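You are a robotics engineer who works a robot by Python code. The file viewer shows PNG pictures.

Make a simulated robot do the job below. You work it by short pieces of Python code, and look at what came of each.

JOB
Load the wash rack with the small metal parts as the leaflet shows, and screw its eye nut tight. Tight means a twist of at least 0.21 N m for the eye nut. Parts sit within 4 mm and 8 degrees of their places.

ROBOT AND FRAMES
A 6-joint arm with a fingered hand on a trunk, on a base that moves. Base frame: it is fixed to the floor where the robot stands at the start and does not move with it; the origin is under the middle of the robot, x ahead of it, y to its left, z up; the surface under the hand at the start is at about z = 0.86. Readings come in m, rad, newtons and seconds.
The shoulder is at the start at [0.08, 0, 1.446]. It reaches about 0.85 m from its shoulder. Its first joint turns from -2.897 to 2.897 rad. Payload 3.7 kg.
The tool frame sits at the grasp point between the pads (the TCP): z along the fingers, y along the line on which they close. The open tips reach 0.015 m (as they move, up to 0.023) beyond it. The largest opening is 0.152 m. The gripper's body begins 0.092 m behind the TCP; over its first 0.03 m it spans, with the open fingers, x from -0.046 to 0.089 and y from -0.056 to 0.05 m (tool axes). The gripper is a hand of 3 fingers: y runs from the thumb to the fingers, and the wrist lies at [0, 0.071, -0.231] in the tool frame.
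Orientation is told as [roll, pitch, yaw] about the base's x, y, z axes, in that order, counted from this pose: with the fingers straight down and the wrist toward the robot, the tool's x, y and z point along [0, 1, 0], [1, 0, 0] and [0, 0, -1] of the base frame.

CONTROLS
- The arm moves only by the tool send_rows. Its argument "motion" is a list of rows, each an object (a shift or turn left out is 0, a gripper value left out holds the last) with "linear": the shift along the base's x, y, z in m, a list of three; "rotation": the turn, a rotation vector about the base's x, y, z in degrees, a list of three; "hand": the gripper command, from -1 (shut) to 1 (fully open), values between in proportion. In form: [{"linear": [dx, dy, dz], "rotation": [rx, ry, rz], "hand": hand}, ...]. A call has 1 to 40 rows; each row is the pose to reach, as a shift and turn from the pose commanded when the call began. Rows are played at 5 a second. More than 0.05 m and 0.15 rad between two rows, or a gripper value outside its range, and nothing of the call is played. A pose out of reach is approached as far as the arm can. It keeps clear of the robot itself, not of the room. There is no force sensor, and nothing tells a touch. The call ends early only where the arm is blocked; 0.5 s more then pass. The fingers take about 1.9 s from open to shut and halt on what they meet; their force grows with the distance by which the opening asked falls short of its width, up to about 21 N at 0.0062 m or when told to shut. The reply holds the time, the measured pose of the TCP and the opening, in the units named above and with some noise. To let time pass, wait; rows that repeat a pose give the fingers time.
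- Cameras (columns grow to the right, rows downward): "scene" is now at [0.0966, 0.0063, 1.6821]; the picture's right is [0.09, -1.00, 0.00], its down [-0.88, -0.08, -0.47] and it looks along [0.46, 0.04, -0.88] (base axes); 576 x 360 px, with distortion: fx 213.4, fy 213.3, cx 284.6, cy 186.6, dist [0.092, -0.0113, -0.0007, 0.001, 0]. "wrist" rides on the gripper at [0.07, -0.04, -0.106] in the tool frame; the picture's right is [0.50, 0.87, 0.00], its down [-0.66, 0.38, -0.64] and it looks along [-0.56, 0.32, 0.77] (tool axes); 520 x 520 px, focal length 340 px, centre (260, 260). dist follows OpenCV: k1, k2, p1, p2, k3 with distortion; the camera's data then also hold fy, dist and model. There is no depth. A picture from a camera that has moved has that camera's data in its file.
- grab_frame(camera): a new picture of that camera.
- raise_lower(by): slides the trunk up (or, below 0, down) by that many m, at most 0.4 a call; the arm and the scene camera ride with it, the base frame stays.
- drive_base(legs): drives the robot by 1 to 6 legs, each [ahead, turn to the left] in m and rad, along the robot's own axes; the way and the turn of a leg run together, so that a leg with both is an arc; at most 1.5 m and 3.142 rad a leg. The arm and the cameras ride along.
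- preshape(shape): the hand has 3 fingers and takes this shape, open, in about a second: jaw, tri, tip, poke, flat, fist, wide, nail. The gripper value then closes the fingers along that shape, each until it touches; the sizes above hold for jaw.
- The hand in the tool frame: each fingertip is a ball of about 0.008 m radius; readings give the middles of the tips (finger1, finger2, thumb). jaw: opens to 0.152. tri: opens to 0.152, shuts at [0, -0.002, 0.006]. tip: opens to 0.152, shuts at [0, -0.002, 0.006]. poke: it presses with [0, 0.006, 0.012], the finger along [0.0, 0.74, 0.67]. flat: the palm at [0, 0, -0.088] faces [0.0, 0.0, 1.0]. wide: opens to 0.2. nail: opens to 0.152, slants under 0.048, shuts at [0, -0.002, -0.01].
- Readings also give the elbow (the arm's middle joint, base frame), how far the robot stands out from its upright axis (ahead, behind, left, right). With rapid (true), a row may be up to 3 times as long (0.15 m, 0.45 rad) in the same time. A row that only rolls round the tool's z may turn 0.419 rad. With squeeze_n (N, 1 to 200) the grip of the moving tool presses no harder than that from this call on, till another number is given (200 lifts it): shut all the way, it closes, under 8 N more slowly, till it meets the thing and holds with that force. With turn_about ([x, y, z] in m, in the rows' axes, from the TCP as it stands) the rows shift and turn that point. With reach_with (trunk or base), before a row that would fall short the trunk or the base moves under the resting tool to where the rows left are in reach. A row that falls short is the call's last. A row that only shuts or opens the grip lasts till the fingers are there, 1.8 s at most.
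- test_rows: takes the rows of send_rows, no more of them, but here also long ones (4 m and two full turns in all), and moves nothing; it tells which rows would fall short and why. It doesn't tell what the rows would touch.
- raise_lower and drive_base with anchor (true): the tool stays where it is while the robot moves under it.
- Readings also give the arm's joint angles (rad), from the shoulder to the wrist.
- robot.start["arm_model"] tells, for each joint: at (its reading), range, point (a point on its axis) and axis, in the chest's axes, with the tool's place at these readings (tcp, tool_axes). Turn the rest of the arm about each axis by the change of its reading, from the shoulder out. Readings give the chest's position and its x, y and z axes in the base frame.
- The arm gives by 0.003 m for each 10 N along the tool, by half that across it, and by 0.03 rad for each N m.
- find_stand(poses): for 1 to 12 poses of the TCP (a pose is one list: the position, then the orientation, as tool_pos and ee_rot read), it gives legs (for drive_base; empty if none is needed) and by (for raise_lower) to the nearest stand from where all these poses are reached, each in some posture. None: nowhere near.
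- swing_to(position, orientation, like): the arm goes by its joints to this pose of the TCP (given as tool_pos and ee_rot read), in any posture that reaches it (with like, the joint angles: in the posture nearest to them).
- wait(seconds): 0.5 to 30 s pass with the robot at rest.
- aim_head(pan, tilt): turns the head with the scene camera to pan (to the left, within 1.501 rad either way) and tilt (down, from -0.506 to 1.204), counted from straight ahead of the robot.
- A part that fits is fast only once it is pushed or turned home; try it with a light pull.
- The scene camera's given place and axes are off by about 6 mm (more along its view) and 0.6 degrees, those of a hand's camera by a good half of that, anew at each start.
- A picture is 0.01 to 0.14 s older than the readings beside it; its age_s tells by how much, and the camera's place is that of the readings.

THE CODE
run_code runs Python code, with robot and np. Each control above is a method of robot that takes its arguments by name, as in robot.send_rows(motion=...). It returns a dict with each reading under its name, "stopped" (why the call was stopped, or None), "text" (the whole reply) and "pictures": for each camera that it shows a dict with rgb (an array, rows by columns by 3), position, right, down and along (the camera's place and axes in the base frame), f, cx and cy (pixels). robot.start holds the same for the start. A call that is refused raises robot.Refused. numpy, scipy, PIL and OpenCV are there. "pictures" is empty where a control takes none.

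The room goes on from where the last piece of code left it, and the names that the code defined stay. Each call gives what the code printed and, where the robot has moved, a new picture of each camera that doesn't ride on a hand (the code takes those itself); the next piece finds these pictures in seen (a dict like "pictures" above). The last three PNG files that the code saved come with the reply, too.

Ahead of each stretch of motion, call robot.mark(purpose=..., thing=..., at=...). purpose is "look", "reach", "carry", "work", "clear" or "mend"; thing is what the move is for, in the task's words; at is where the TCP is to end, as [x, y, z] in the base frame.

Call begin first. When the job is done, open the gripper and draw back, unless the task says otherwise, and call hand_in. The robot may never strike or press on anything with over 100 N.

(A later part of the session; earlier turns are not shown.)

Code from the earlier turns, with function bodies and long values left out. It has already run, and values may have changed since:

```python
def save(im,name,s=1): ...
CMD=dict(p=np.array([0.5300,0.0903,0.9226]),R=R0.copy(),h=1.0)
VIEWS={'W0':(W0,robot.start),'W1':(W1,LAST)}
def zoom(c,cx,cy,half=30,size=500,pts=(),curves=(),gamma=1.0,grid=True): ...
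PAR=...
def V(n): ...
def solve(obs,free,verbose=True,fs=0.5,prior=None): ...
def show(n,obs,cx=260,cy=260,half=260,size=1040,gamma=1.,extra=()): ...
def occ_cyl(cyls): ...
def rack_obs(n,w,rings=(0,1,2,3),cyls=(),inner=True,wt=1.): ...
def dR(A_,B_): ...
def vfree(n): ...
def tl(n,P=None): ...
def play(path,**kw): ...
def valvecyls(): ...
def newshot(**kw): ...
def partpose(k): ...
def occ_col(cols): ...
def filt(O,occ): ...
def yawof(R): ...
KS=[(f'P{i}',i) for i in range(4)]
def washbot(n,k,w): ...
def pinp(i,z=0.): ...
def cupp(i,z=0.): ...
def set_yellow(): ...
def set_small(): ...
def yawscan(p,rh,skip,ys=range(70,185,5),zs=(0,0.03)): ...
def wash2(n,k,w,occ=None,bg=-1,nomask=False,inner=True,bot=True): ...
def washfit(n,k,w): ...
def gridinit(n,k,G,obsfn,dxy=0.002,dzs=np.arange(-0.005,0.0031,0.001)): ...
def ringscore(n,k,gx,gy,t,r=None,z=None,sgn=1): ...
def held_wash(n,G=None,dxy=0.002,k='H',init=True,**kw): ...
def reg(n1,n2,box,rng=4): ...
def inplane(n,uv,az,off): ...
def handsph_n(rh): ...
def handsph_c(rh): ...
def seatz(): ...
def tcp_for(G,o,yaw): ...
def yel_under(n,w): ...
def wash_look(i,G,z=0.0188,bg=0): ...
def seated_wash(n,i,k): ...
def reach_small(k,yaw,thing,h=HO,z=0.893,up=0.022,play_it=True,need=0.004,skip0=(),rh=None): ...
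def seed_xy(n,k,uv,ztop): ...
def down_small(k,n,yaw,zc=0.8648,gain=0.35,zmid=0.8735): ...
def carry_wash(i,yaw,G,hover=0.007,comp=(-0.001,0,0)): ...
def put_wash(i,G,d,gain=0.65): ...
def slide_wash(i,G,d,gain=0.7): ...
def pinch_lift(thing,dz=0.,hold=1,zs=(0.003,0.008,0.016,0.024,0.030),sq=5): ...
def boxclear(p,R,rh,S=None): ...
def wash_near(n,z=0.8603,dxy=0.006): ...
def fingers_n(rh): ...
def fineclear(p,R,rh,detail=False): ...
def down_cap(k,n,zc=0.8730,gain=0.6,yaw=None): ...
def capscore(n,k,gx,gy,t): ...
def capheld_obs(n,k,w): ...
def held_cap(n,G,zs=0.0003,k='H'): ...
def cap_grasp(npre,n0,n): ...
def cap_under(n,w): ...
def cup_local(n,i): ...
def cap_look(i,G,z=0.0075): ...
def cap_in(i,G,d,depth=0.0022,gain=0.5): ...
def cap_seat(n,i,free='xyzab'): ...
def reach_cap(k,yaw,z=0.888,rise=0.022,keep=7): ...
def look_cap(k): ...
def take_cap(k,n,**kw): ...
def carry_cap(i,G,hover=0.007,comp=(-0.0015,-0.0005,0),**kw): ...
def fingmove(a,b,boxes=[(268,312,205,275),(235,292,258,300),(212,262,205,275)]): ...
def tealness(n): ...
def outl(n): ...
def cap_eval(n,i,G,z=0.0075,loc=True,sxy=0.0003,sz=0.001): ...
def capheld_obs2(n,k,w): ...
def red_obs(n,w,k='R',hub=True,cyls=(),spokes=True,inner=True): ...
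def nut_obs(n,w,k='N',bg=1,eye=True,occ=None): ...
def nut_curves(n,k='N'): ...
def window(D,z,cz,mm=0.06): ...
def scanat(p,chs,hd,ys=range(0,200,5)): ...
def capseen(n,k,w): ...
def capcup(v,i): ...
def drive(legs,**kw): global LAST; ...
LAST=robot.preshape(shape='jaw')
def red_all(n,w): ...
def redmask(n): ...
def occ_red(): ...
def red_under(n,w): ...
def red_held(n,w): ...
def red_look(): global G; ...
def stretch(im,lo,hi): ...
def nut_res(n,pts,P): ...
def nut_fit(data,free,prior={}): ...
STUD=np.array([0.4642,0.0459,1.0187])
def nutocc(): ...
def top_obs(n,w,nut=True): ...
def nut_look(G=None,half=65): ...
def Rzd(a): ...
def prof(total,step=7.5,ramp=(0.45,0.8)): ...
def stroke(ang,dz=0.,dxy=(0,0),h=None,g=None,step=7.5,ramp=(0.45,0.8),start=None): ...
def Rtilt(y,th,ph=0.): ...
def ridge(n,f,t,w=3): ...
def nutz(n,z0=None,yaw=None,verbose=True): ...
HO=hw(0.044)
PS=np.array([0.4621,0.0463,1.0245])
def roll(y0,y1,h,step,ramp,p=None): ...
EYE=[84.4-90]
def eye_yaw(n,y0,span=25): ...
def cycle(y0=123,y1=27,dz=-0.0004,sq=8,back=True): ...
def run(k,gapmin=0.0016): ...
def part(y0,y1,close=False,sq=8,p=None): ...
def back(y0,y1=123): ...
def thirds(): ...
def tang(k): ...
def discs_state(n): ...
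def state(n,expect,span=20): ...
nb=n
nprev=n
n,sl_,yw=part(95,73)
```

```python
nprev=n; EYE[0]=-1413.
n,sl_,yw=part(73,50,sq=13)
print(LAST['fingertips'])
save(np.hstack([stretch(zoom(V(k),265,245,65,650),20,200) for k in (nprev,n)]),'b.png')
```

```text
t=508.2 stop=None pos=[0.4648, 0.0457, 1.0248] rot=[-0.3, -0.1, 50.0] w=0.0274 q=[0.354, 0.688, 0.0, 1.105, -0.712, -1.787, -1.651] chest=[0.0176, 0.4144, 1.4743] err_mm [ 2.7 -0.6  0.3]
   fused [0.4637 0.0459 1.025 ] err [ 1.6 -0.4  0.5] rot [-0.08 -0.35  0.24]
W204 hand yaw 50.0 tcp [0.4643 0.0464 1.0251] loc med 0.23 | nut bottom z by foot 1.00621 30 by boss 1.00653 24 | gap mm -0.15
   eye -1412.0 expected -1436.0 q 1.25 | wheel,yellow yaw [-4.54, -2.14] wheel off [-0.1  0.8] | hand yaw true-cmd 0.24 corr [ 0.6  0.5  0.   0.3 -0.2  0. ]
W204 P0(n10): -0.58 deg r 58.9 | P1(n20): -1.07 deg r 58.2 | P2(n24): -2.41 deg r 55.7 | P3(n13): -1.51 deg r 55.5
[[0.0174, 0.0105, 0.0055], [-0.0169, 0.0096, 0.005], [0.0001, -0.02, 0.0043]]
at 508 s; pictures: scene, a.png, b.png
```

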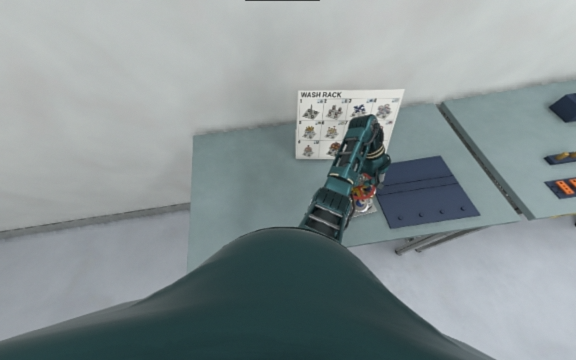

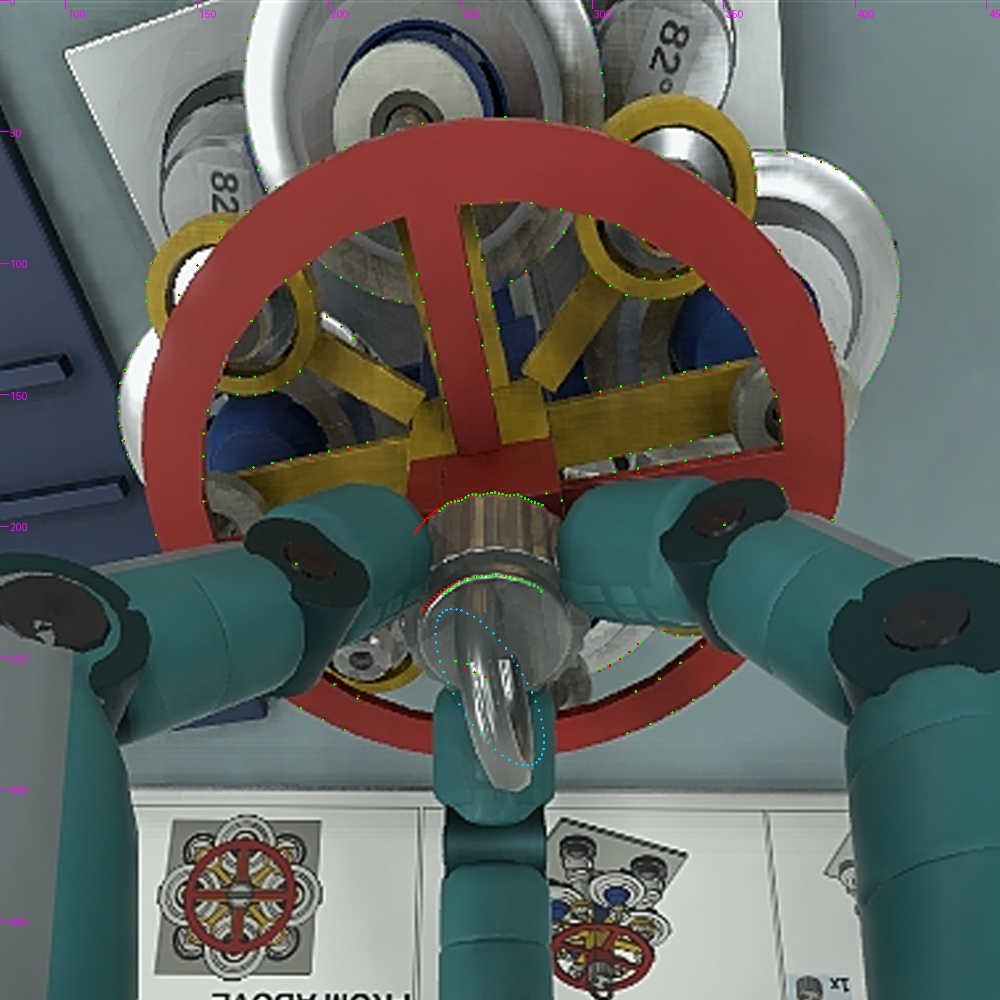

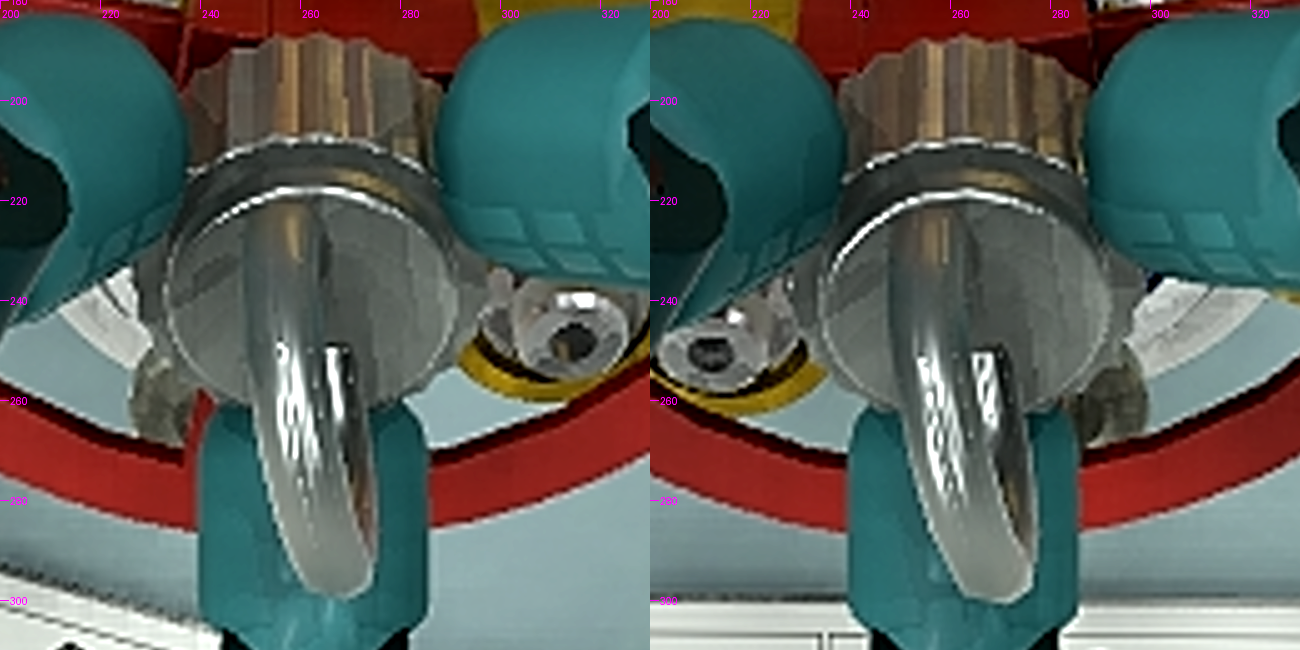

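```python
def plate_state(n):
    sv={k:PAR[k] for k in('rx','ry','ra')}; oc=occ_col('ryb')
    ow=occ_cyl([(*partpose(k)[0][:2],0.037,0.927,0.937) for k,i in KS]+[(*pinp(i)[:2],0.0135,PAR['Yz']+0.006,PAR['Yz']+0.0135) for i in range(4)]+[(*cupp(j)[:2],0.016,PAR['Yz'],PAR['Yz']+0.0145) for j in range(4)]+[(STUD[0],STUD[1],0.017,1.0,1.055)])
    for w in(4,2):
        O=filt(filt(rack_obs(n,w,cyls=valvecyls(),inner=False),oc),ow); r=solve(O,['rx','ry','ra'],verbose=False)
    print(n,'plate n',len(r),'med',np.median(np.abs(r)).round(2),'shift mm',round((PAR['rx']-sv['rx'])*1e3,1),round((PAR['ry']-sv['ry'])*1e3,1),'turn',round(np.degrees(PAR['ra']-sv['ra']),2))
    im=show(n,O,265,140,190,900); PAR.update(sv); return im
ims=[plate_state(k) for k in ('W193','W194','W198','W201','W202','W203',n)]
save(np.hstack([ims[1],ims[-1]]),'a.png')
```

```text
W193 plate n 12 med 0.18 shift mm -0.3 0.4 turn -0.07
W194 plate n 13 med 0.18 shift mm 0.8 -0.1 turn -0.77
W198 plate n 16 med 0.17 shift mm 0.3 0.2 turn -0.39
W201 plate n 11 med 0.06 shift mm 0.3 0.1 turn -0.07
W202 plate n 12 med 0.26 shift mm -0.2 0.4 turn -0.03
W203 plate n 11 med 0.09 shift mm 0.5 0.8 turn 0.43
W204 plate n 14 med 0.17 shift mm 0.7 0.0 turn -0.78
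at 508 s; pictures: a.png
```

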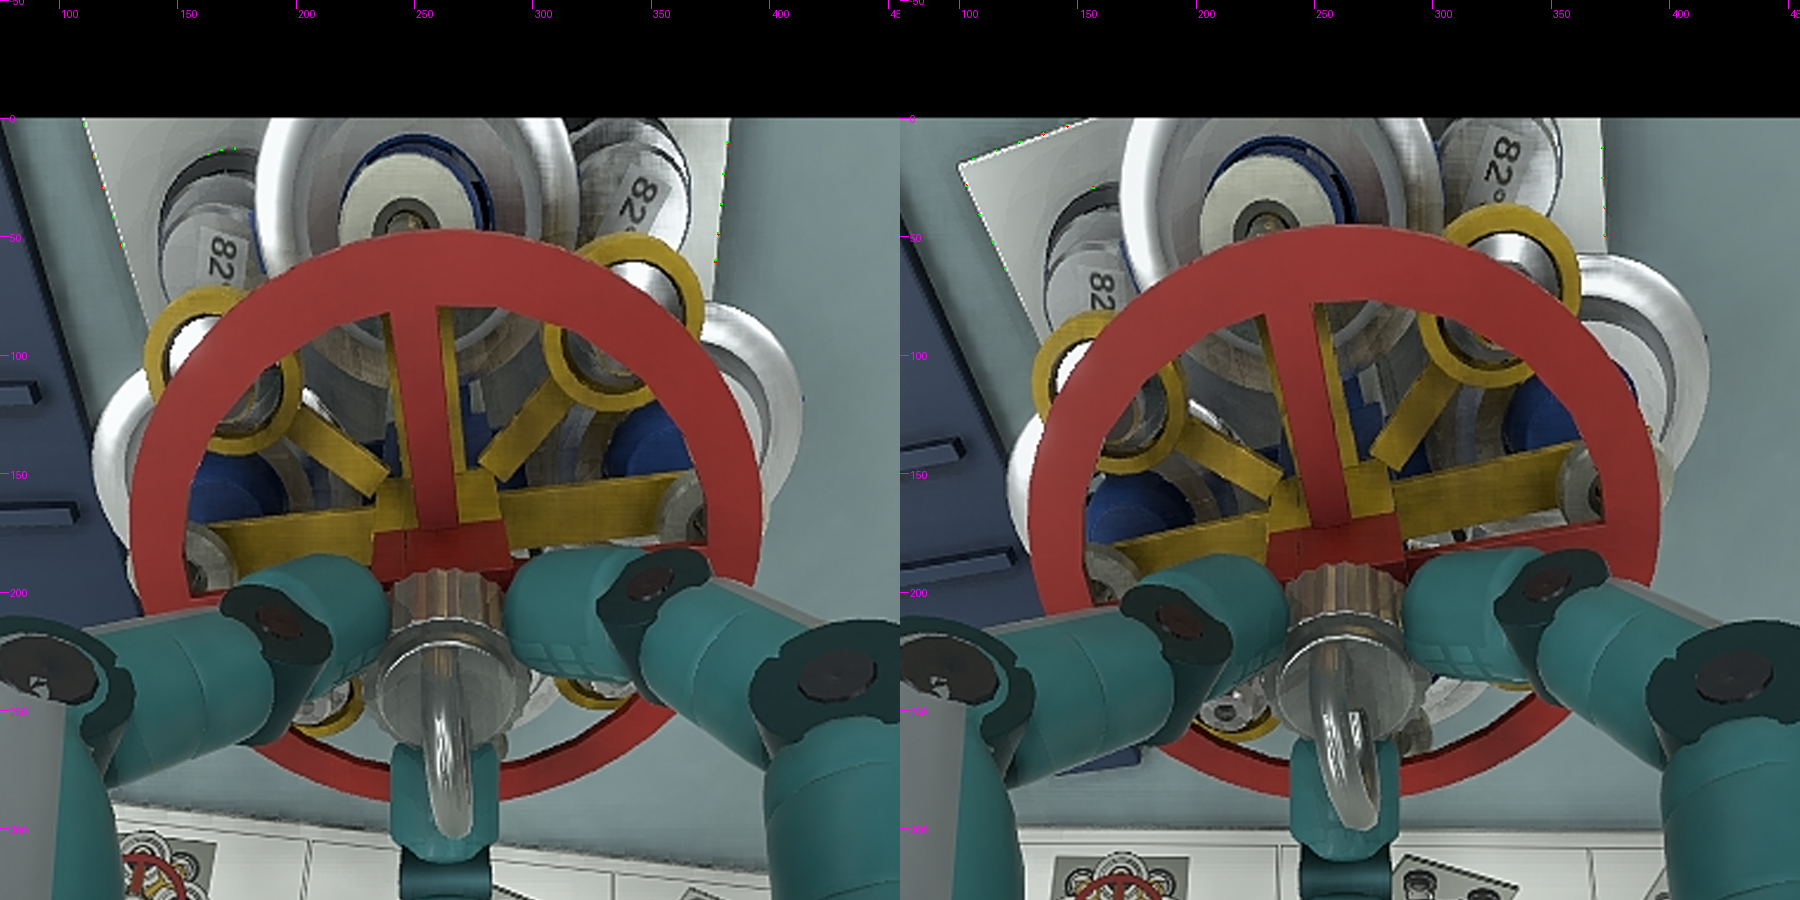

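```python
def eye_edge(n,y0,span=12):
    "eye's heading, narrow search"
    return eye_yaw(n,y0,span)
nprev=n; EYE[0]=-1432.
n,sl_,yw=part(50,38,sq=200); plate_state(n)
print(LAST['fingertips'])
save(np.hstack([stretch(zoom(V(k),265,245,65,650),20,200) for k in (nprev,n)]),'b.png')
```

```text
t=509.3 stop=None pos=[0.4647, 0.0466, 1.0239] rot=[-0.3, 0.0, 38.2] w=0.0273 q=[0.358, 0.747, 0.0, 0.99, -0.703, -1.876, -1.457] chest=[0.0174, 0.4139, 1.4743] err_mm [ 2.6  0.3 -0.6]
   fused [0.4636 0.0459 1.025 ] err [ 1.5 -0.4  0.5] rot [-0.15 -0.2   0.39]
W205 hand yaw 38.2 tcp [0.4646 0.0464 1.0249] loc med 0.27 | nut bottom z by foot 1.00613 30 by boss 1.00652 24 | gap mm -0.2
   eye -1422.0 expected -1444.0 q 1.27 | wheel,yellow yaw [-4.81, -2.21] wheel off [-0.1  0.7] | hand yaw true-cmd 0.39 corr [ 0.9  0.5 -0.   0.3 -0.3  0. ]
W205 P0(n13): -1.65 deg r 58.3 | P1(n23): -1.11 deg r 58.1 | P2(n25): -2.43 deg r 55.5
W205 plate n 11 med 0.15 shift mm 0.3 0.2 turn -0.44
[[0.0174, 0.0105, 0.0055], [-0.0169, 0.0096, 0.005], [0.0001, -0.02, 0.0043]]
at 509 s; pictures: scene, a.png, b.png
```

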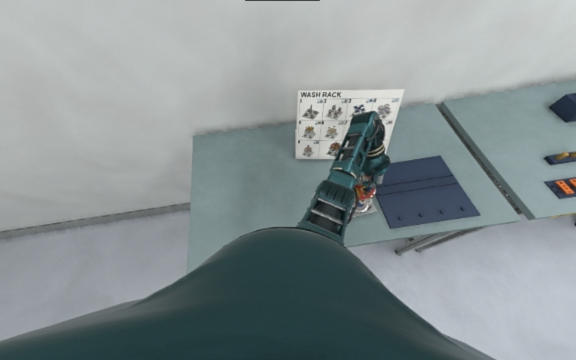

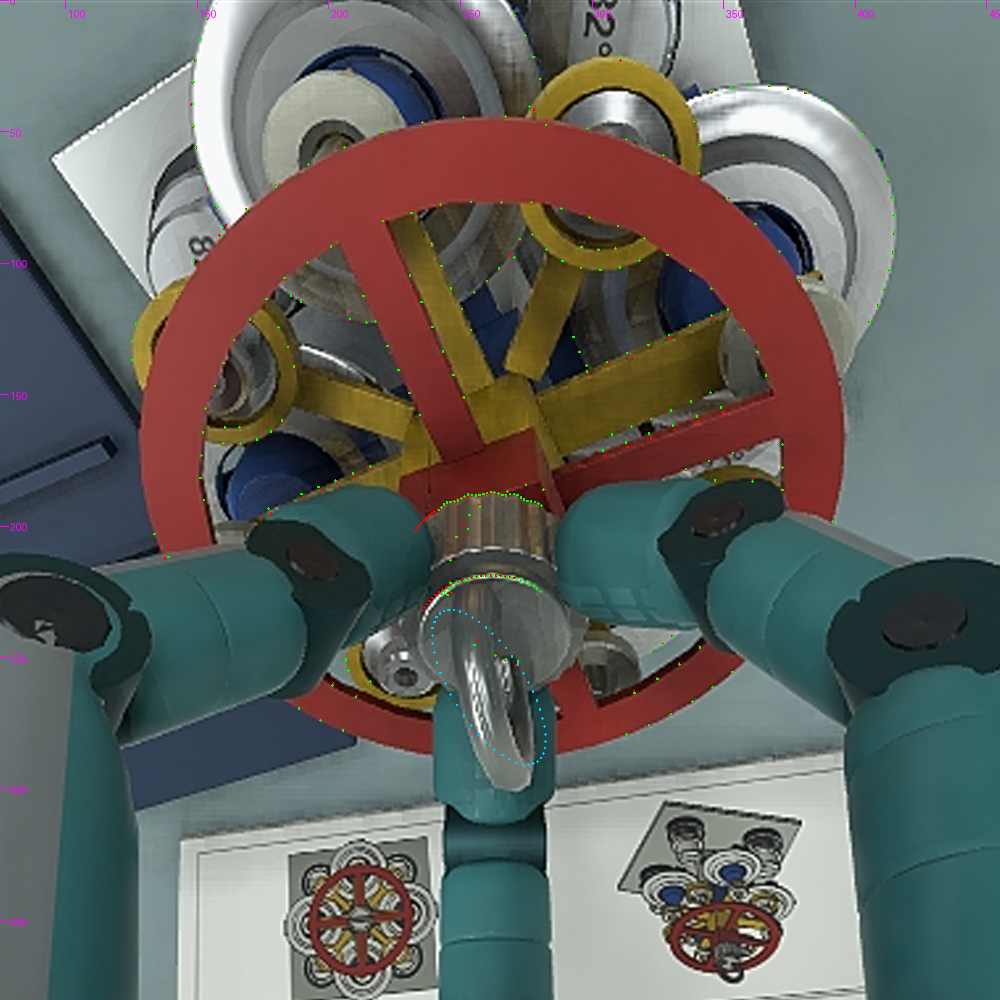

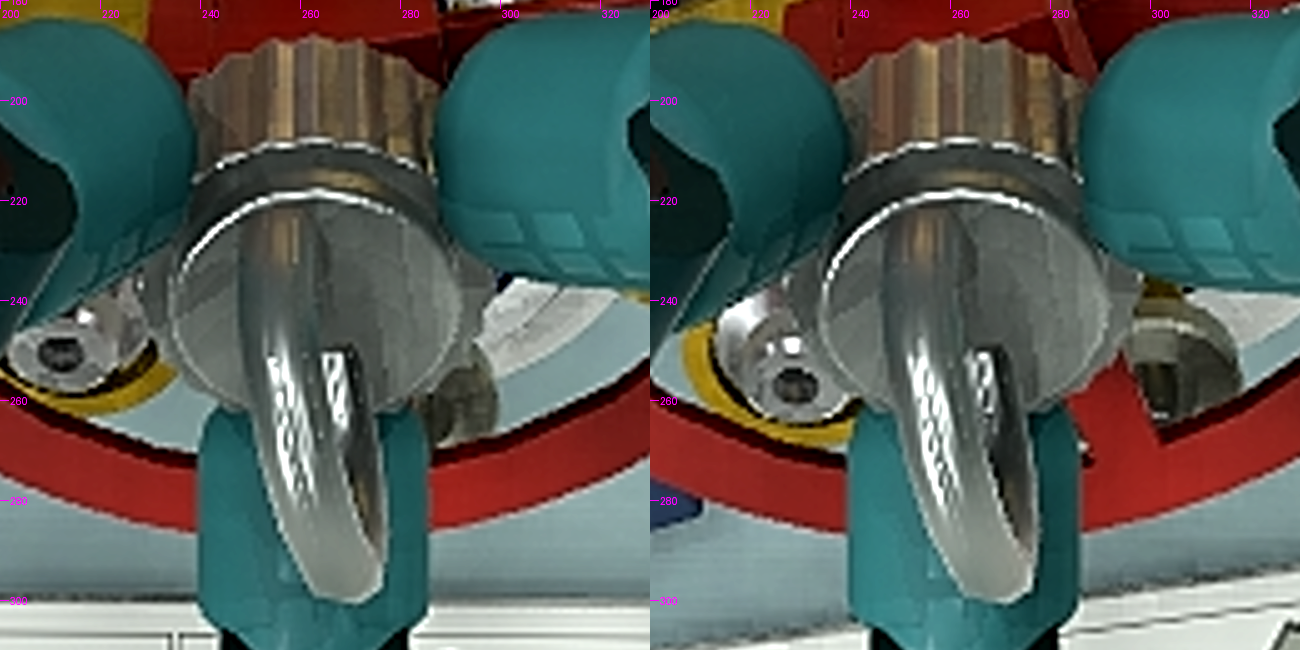

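```python
nprev=n; EYE[0]=-1441.5
n,sl_,yw=part(38,27,sq=200); plate_state(n)
print(LAST['fingertips'])
for k in ('W195','W199',n): print(k,np.degrees(dR(tl(k)[1],V(k)['cmd']['R'])).round(2),np.degrees(VIEWS[k][1]['ee_rot']).round(2))
save(np.hstack([stretch(zoom(V(k),265,245,65,650),20,200) for k in (nprev,n)]),'b.png')
```

```text
t=510.4 stop=None pos=[0.4647, 0.0467, 1.024] rot=[-0.2, -0.1, 27.3] w=0.0271 q=[0.367, 0.801, 0.0, 0.883, -0.667, -1.95, -1.278] chest=[0.0183, 0.4144, 1.4738] err_mm [ 2.6  0.4 -0.5]
   fused [0.4637 0.0462 1.0249] err [ 1.6 -0.1  0.4] rot [-0.07 -0.12  0.61]
W206 hand yaw 27.4 tcp [0.4646 0.0464 1.0249] loc med 0.25 | nut bottom z by foot 1.00608 30 by boss 1.00644 24 | gap mm -0.26
   eye -1431.5 expected -1452.5 q 1.19 | wheel,yellow yaw [-4.95, -2.27] wheel off [-0.1  0.7] | hand yaw true-cmd 0.61 corr [ 0.8  0.2  0.   0.2 -0.4  0. ]
W206 P1(n29): -1.02 deg r 57.9 | P2(n27): -2.45 deg r 55.6
W206 plate n 11 med 0.13 shift mm -0.1 0.9 turn -0.06
[[0.0174, 0.0105, 0.0055], [-0.0169, 0.0096, 0.005], [0.0001, -0.02, 0.0043]]
W195 [-0.15 -0.17  0.02] [-0.23 -0.11 26.81]
W199 [ 0.01 -0.09  0.09] [ 0.   -0.06 26.81]
W206 [-0.05 -0.14  0.61] [-0.17 -0.06 27.33]
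at 510 s; pictures: scene, a.png, b.png
```

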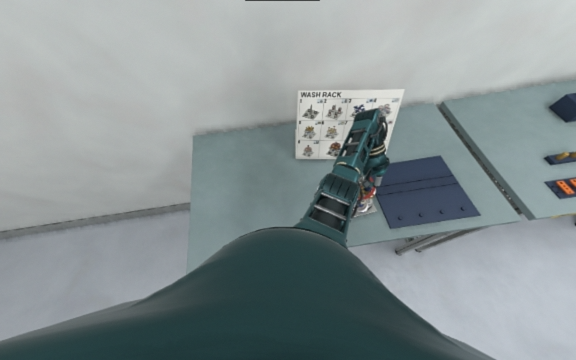

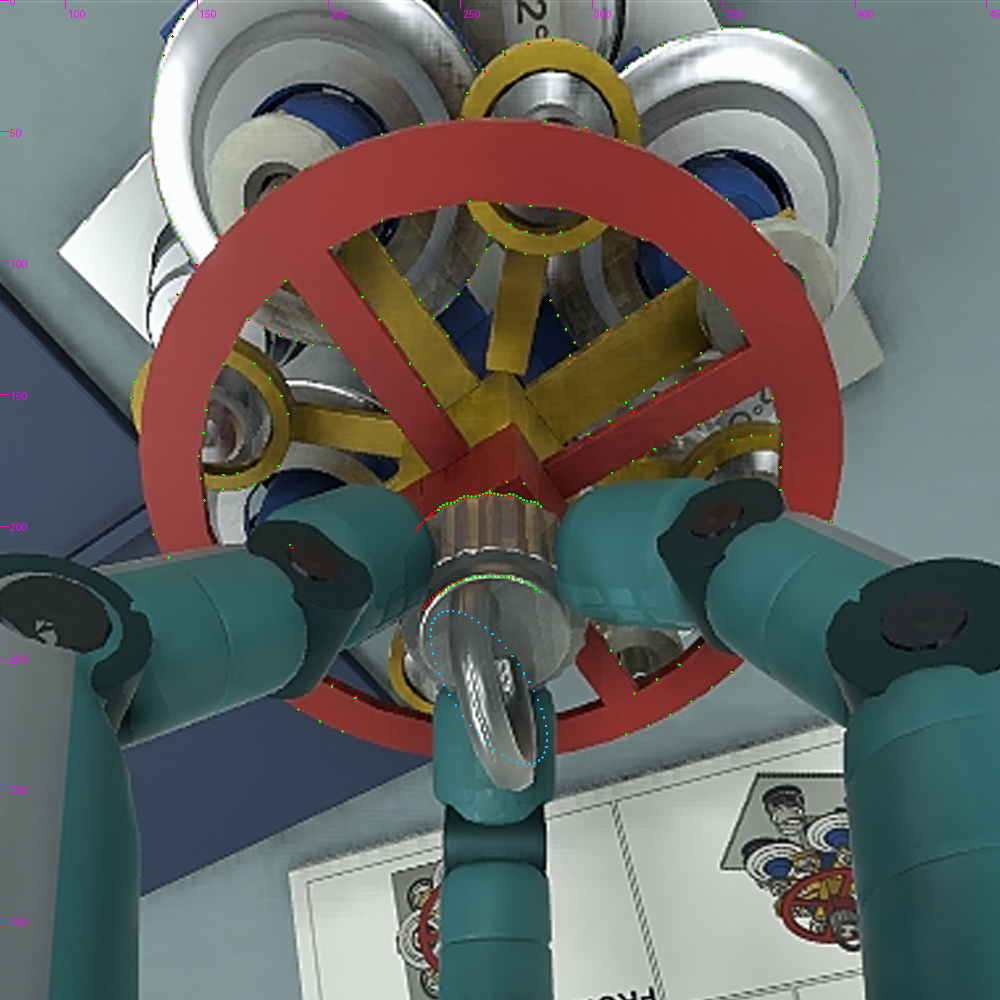

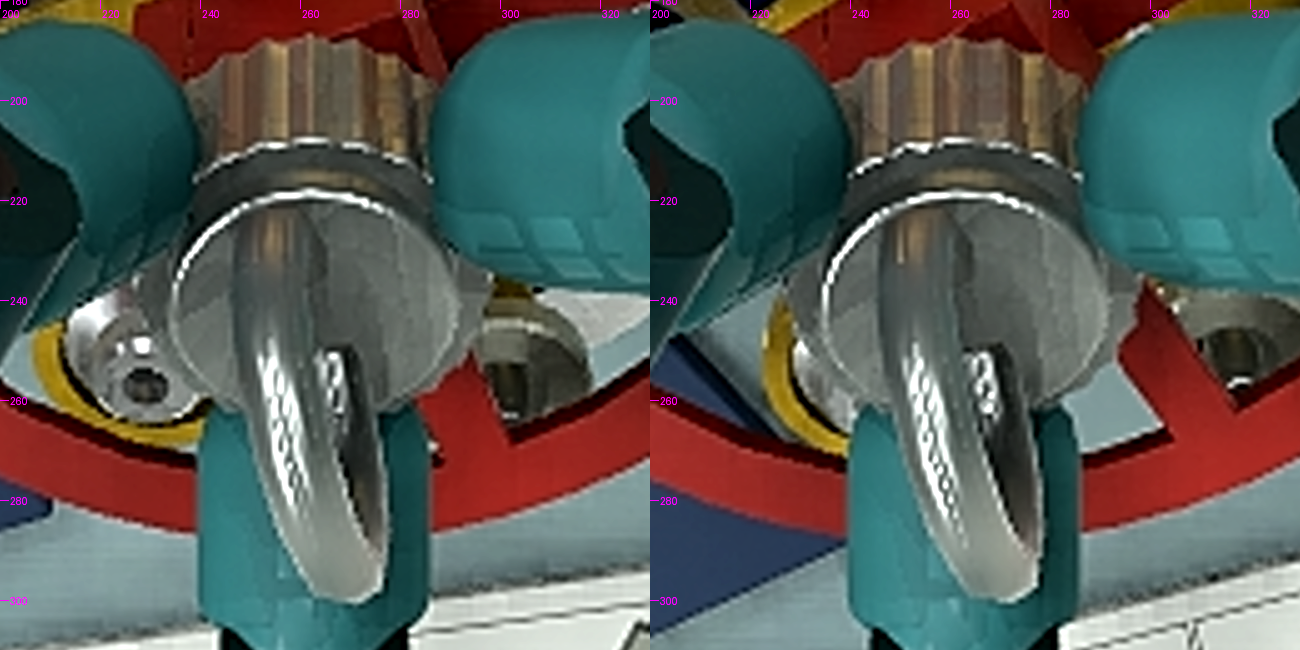

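```python
EYE[0]=-1450.; nT0=n
robot.mark(purpose='work',thing='eye nut',at=PS.tolist())
play([(CMD['p'],CMD['R'],HO)]+roll(27,59,HO,14,(0.6,)))
nb=newshot(); state(nb,EYE[0],8); plate_state(nb); EYE[0]=-1450.
n,sl_,yw=part(59,43,close=True,sq=200); plate_state(n)
print(LAST['fingertips'])
save(np.hstack([stretch(zoom(V(k),265,245,65,650),20,200) for k in (nT0,nb,n)]),'b.png')
```

```text
t=512.7 stop=None pos=[0.4647, 0.0463, 1.0241] rot=[0.2, -0.2, 58.8] w=0.0437 q=[0.354, 0.654, 0.0, 1.169, -0.702, -1.723, -1.791] chest=[0.018, 0.4134, 1.4735] err_mm [ 2.6  0.  -0.4]
   fused [0.4638 0.0459 1.0245] err [ 1.7 -0.4 -0. ] rot [ 0.29  0.06 -0.04]
W207 hand yaw 58.8 tcp [0.4647 0.0462 1.0249] loc med 0.22 | nut bottom z by foot 1.00646 30 by boss 1.00675 23 | gap mm 0.09
   eye -1452.0 expected -1450.0 q 1.21 | wheel,yellow yaw [-4.61, -2.01] wheel off [-0.1  0.7] | hand yaw true-cmd -0.04 corr [ 0.9  0.3  0.4  0.2 -0.5  0. ]
W207 P0(n10): -1.16 deg r 59.5 | P1(n18): -0.89 deg r 58.0 | P2(n24): -2.25 deg r 55.7 | P3(n15): -1.59 deg r 55.5
W207 plate n 12 med 0.24 shift mm 0.8 -0.1 turn -0.71
t=515.1 stop=None pos=[0.4649, 0.0457, 1.0242] rot=[0.1, -0.2, 43.5] w=0.0246 q=[0.356, 0.723, 0.0, 1.038, -0.71, -1.84, -1.548] chest=[0.0183, 0.4139, 1.4728] err_mm [ 2.8 -0.6 -0.3]
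   fused [0.4638 0.0459 1.0244] err [ 1.7 -0.4 -0.1] rot [ 0.17 -0.12  0.76]
W208 hand yaw 43.6 tcp [0.4643 0.0457 1.0246] loc med 0.22 | nut bottom z by foot 1.00621 30 by boss 1.00645 24 | gap mm -0.19
   eye -1460.0 expected -1466.0 q 1.29 | wheel,yellow yaw [-5.3, -2.49] wheel off [-0.1  0.8] | hand yaw true-cmd 0.76 corr [ 0.5 -0.2  0.2  0.  -0.2 -0. ]
W208 P1(n22): -1.20 deg r 58.1 | P2(n24): -2.71 deg r 55.6
W208 plate n 13 med 0.19 shift mm 0.4 0.3 turn -0.55
[[0.0181, 0.0099, 0.0055], [-0.0168, 0.0104, 0.006], [-0.0007, -0.0187, 0.0056]]
at 515 s; pictures: scene, a.png, b.png
```

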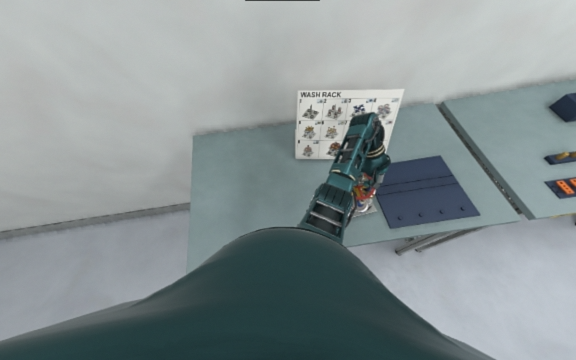

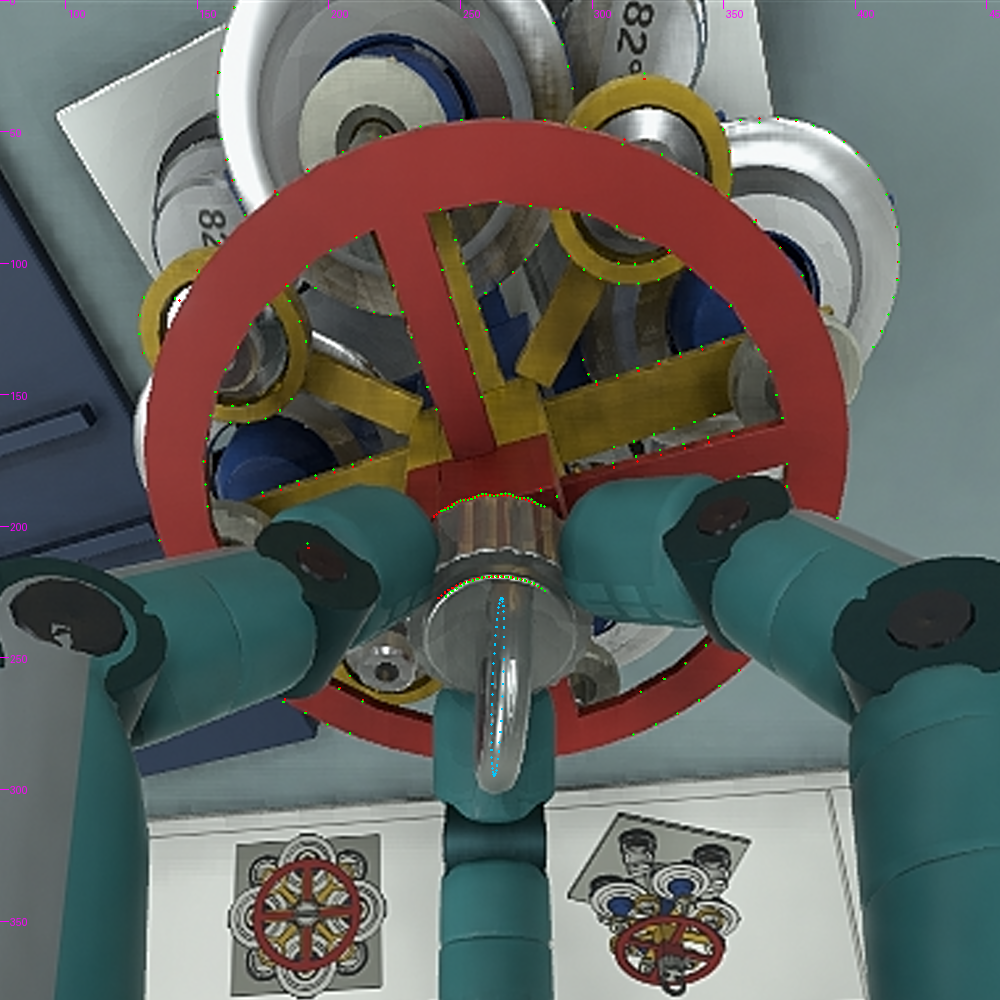

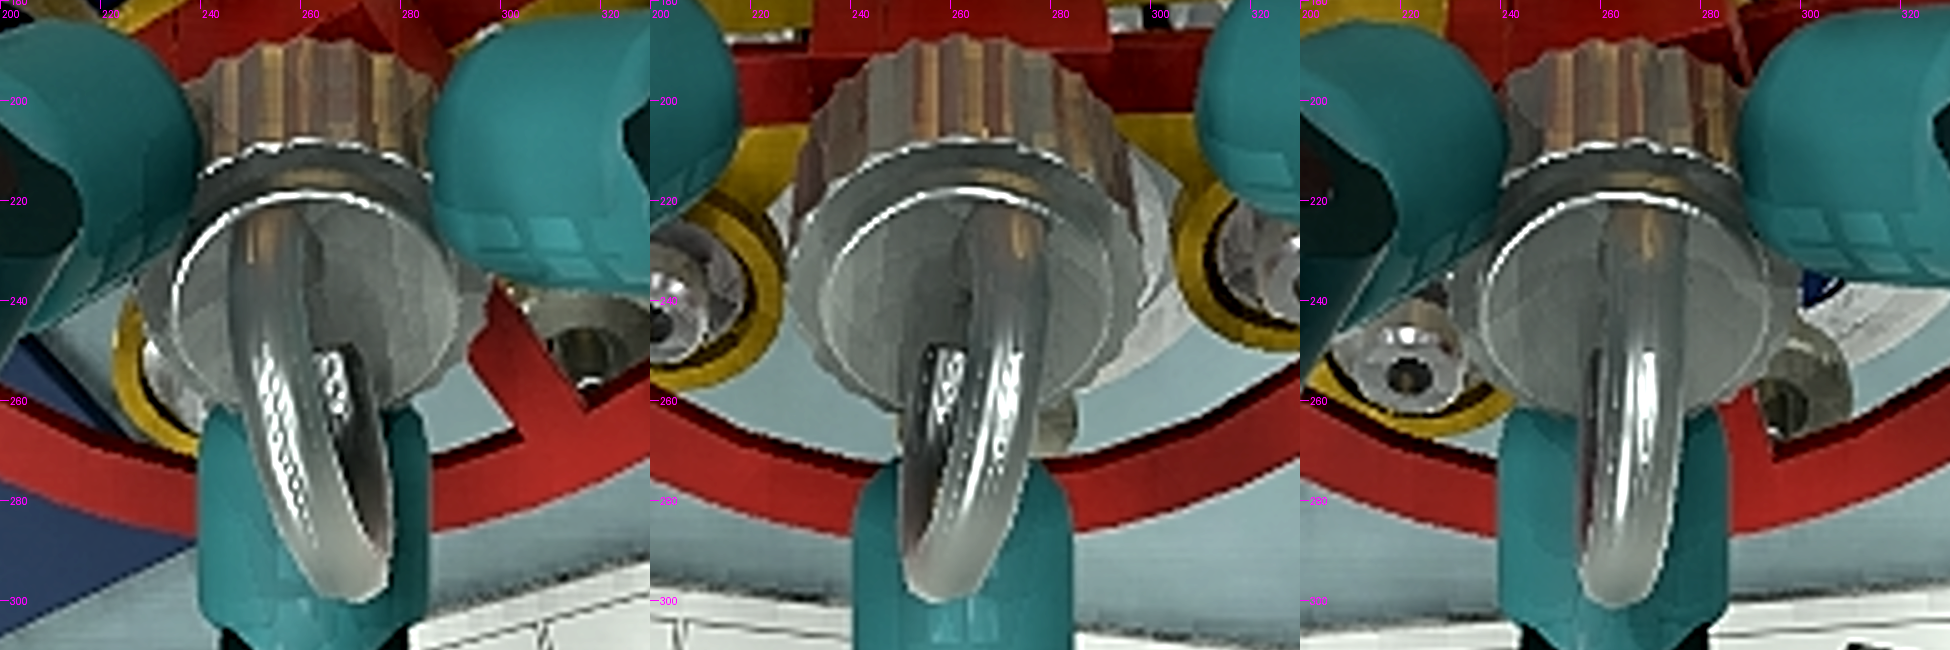

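```python
nprev=n; EYE[0]=-1458.
n,sl_,yw=part(43,27,sq=200); plate_state(n)
print(LAST['fingertips'])
for k in ('W195','W199','W206',n): print(k,np.degrees(dR(tl(k)[1],V(k)['cmd']['R'])).round(2),np.degrees(VIEWS[k][1]['ee_rot']).round(2))
save(np.hstack([stretch(zoom(V(k),265,245,65,650),20,200) for k in (nT0,nprev,n)]),'b.png')
```

```text
t=516.1 stop=None pos=[0.4616, 0.0425, 1.0241] rot=[-0.2, -0.3, 27.4] w=0.0241 q=[0.37, 0.798, 0.0, 0.888, -0.667, -1.946, -1.279] chest=[0.0173, 0.4117, 1.4721] err_mm [-0.5 -3.8 -0.4]
   fused [0.4619 0.043  1.0236] err [-0.2 -3.3 -0.9] rot [-0.09 -0.37  0.64]
W209 hand yaw 27.4 tcp [0.4627 0.0437 1.0244] loc med 0.33 | nut bottom z by foot 1.00619 30 by boss 1.00648 24 | gap mm -0.19
   eye -1464.0 expected -1474.0 q 1.17 | wheel,yellow yaw [-5.42, -2.4] wheel off [-0.   0.5] | hand yaw true-cmd 0.64 corr [ 0.7  0.6  0.7  0.4 -0.4 -0. ]
W209 P0(n13): -0.05 deg r 58.2 | P1(n26): -1.20 deg r 57.8 | P2(n26): -2.56 deg r 55.8
W209 plate n 11 med 0.05 shift mm -0.0 1.1 turn -0.02
[[0.019, 0.0112, 0.0066], [-0.0168, 0.0104, 0.006], [-0.0002, -0.0171, 0.0055]]
W195 [-0.15 -0.17  0.02] [-0.23 -0.11 26.81]
W199 [ 0.01 -0.09  0.09] [ 0.   -0.06 26.81]
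W206 [-0.05 -0.14  0.61] [-0.17 -0.06 27.33]
W209 [-0.07 -0.39  0.64] [-0.23 -0.29 27.44]
at 516 s; pictures: scene, a.png, b.png
```

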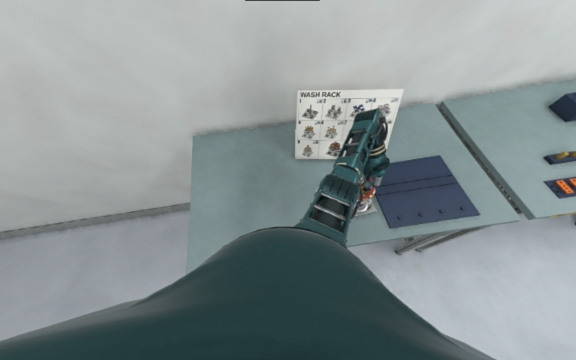

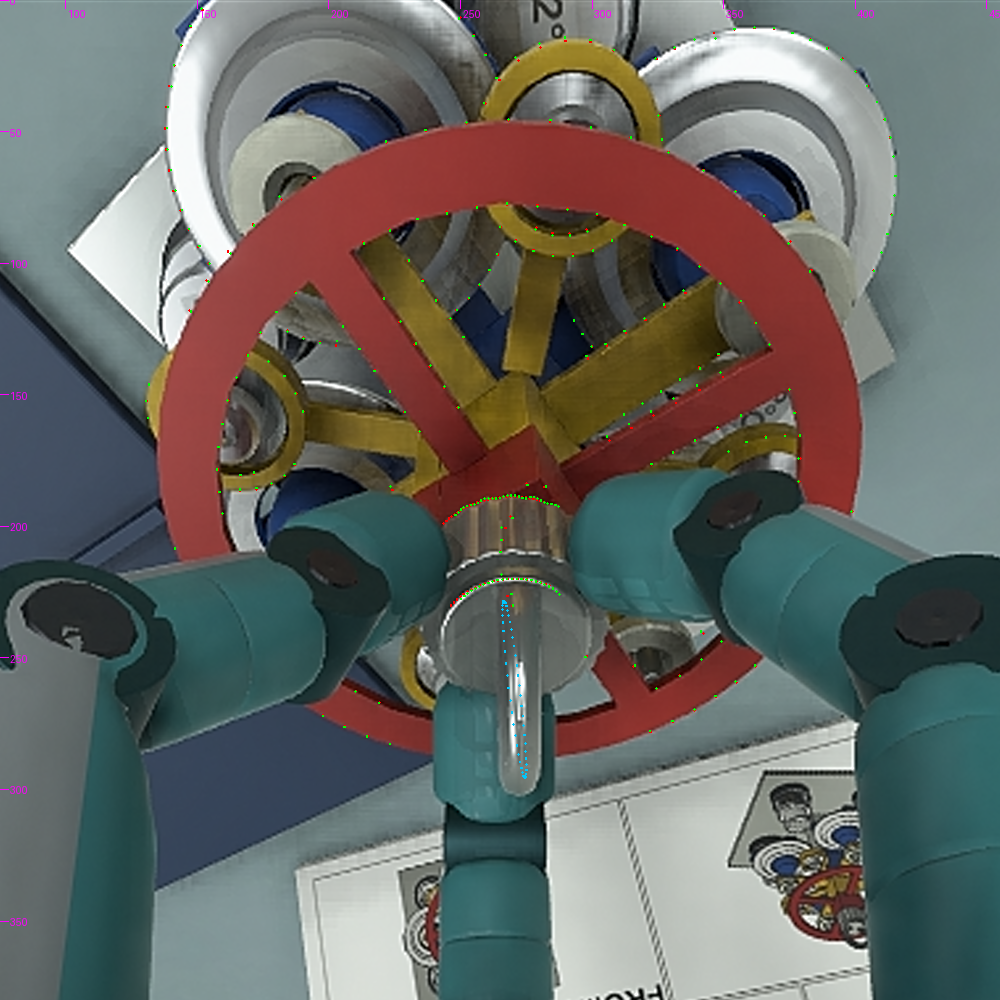

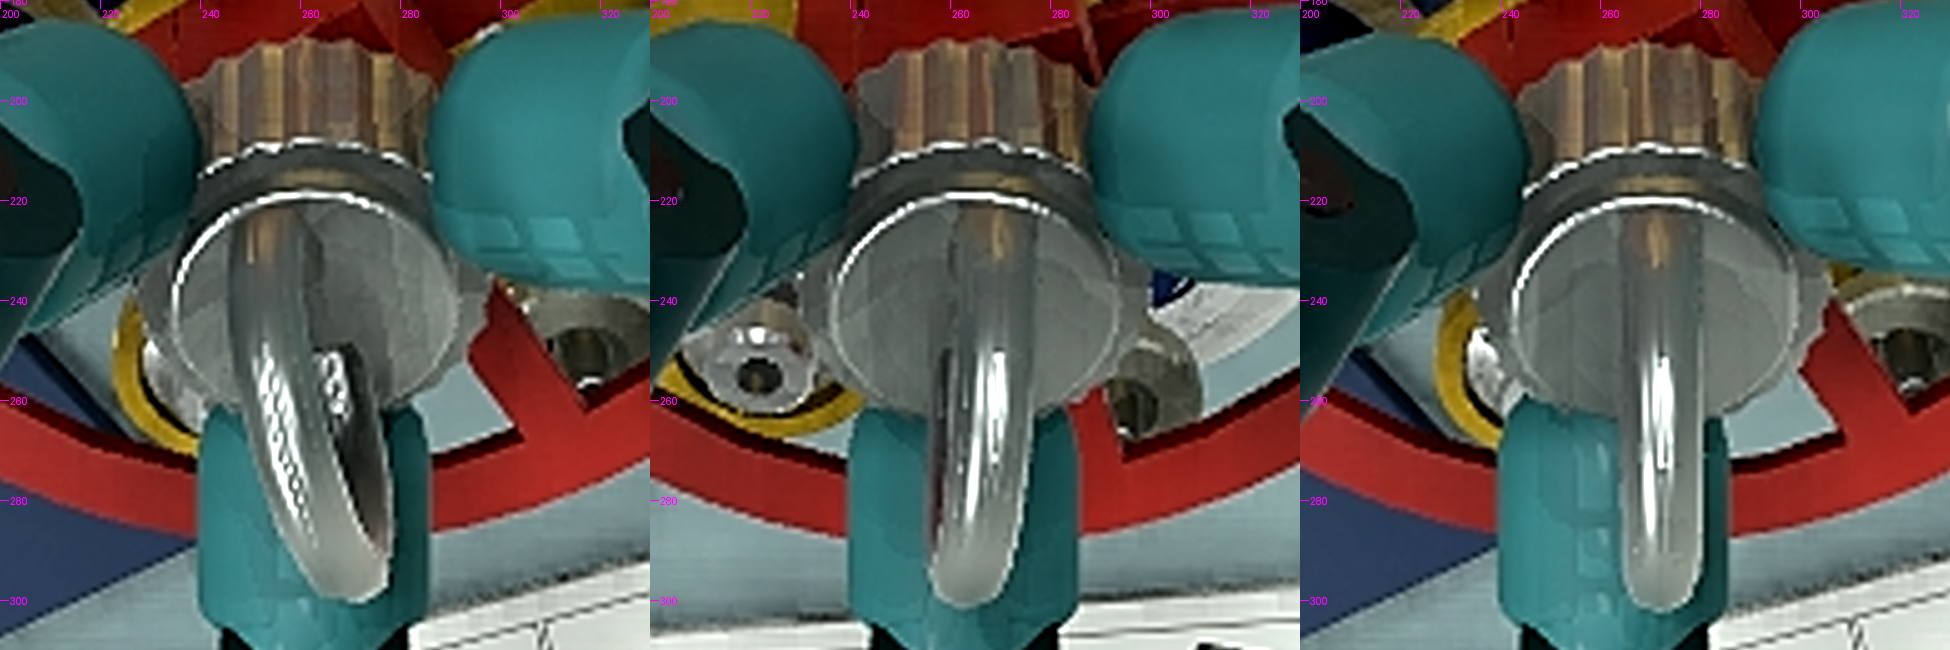

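```python
EYE[0]=-1468.; nT1=n
robot.mark(purpose='work',thing='eye nut',at=PS.tolist())
play([(CMD['p'],CMD['R'],HO)]+roll(27,59,HO,14,(0.6,)))
nb2=newshot(); state(nb2,EYE[0],8); plate_state(nb2); e0=eye_yaw(nb2,-1468,10)[0]; print('eye before',e0); EYE[0]=e0
n,sl_,yw=part(59,38,close=True,sq=200); plate_state(n)
print(LAST['fingertips'])
save(np.hstack([stretch(zoom(V(k),265,245,65,650),20,200) for k in (nb,nb2,n)]),'b.png')
```

```text
t=518.9 stop=None pos=[0.4631, 0.0461, 1.0247] rot=[0.0, 0.0, 58.8] w=0.0443 q=[0.353, 0.648, 0.0, 1.182, -0.703, -1.721, -1.791] chest=[0.0189, 0.4153, 1.4741] err_mm [ 1.  -0.2  0.2]
   fused [0.4633 0.0462 1.025 ] err [ 1.2 -0.1  0.5] rot [ 0.02 -0.16  0.04]
W210 hand yaw 58.8 tcp [0.464  0.0462 1.025 ] loc med 0.21 | nut bottom z by foot 1.00668 30 by boss 1.00687 23 | gap mm 0.26
   eye -1472.0 expected -1468.0 q 1.46 | wheel,yellow yaw [-4.88, -2.17] wheel off [0.  0.8] | hand yaw true-cmd 0.04 corr [ 0.7  0.   0.1  0.1 -0.3  0. ]
W210 P0(n11): -1.87 deg r 60.1 | P1(n17): -1.02 deg r 58.1 | P2(n24): -2.37 deg r 55.7 | P3(n15): -1.63 deg r 55.5
W210 plate n 12 med 0.25 shift mm 0.8 -0.1 turn -0.67
eye before -1472.0
t=520.9 stop=None pos=[0.4639, 0.0452, 1.0247] rot=[0.1, -0.2, 38.5] w=0.026 q=[0.36, 0.744, 0.0, 0.993, -0.703, -1.874, -1.466] chest=[0.019, 0.4151, 1.4741] err_mm [ 1.8 -1.1  0.2]
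   fused [0.4633 0.0455 1.0249] err [ 1.2 -0.8  0.4] rot [ 0.1  -0.13  0.71]
W211 hand yaw 38.5 tcp [0.4637 0.0457 1.0246] loc med 0.25 | nut bottom z by foot 1.00632 30 by boss 1.00669 24 | gap mm -0.02
   eye -1468.0 expected -1493.0 q 1.27 | wheel,yellow yaw [-5.44, -2.59] wheel off [-0.   0.7] | hand yaw true-cmd 0.71 corr [ 0.3  0.2 -0.3  0.2 -0.1  0. ]
W211 P0(n13): -1.88 deg r 59.0 | P1(n23): -1.33 deg r 58.2 | P2(n24): -2.75 deg r 55.6
W211 plate n 11 med 0.12 shift mm 0.1 0.5 turn -0.39
[[0.0173, 0.0105, 0.0051], [-0.0175, 0.0102, 0.0053], [0.0003, -0.0183, 0.0055]]
at 521 s; pictures: scene, a.png, b.png
```

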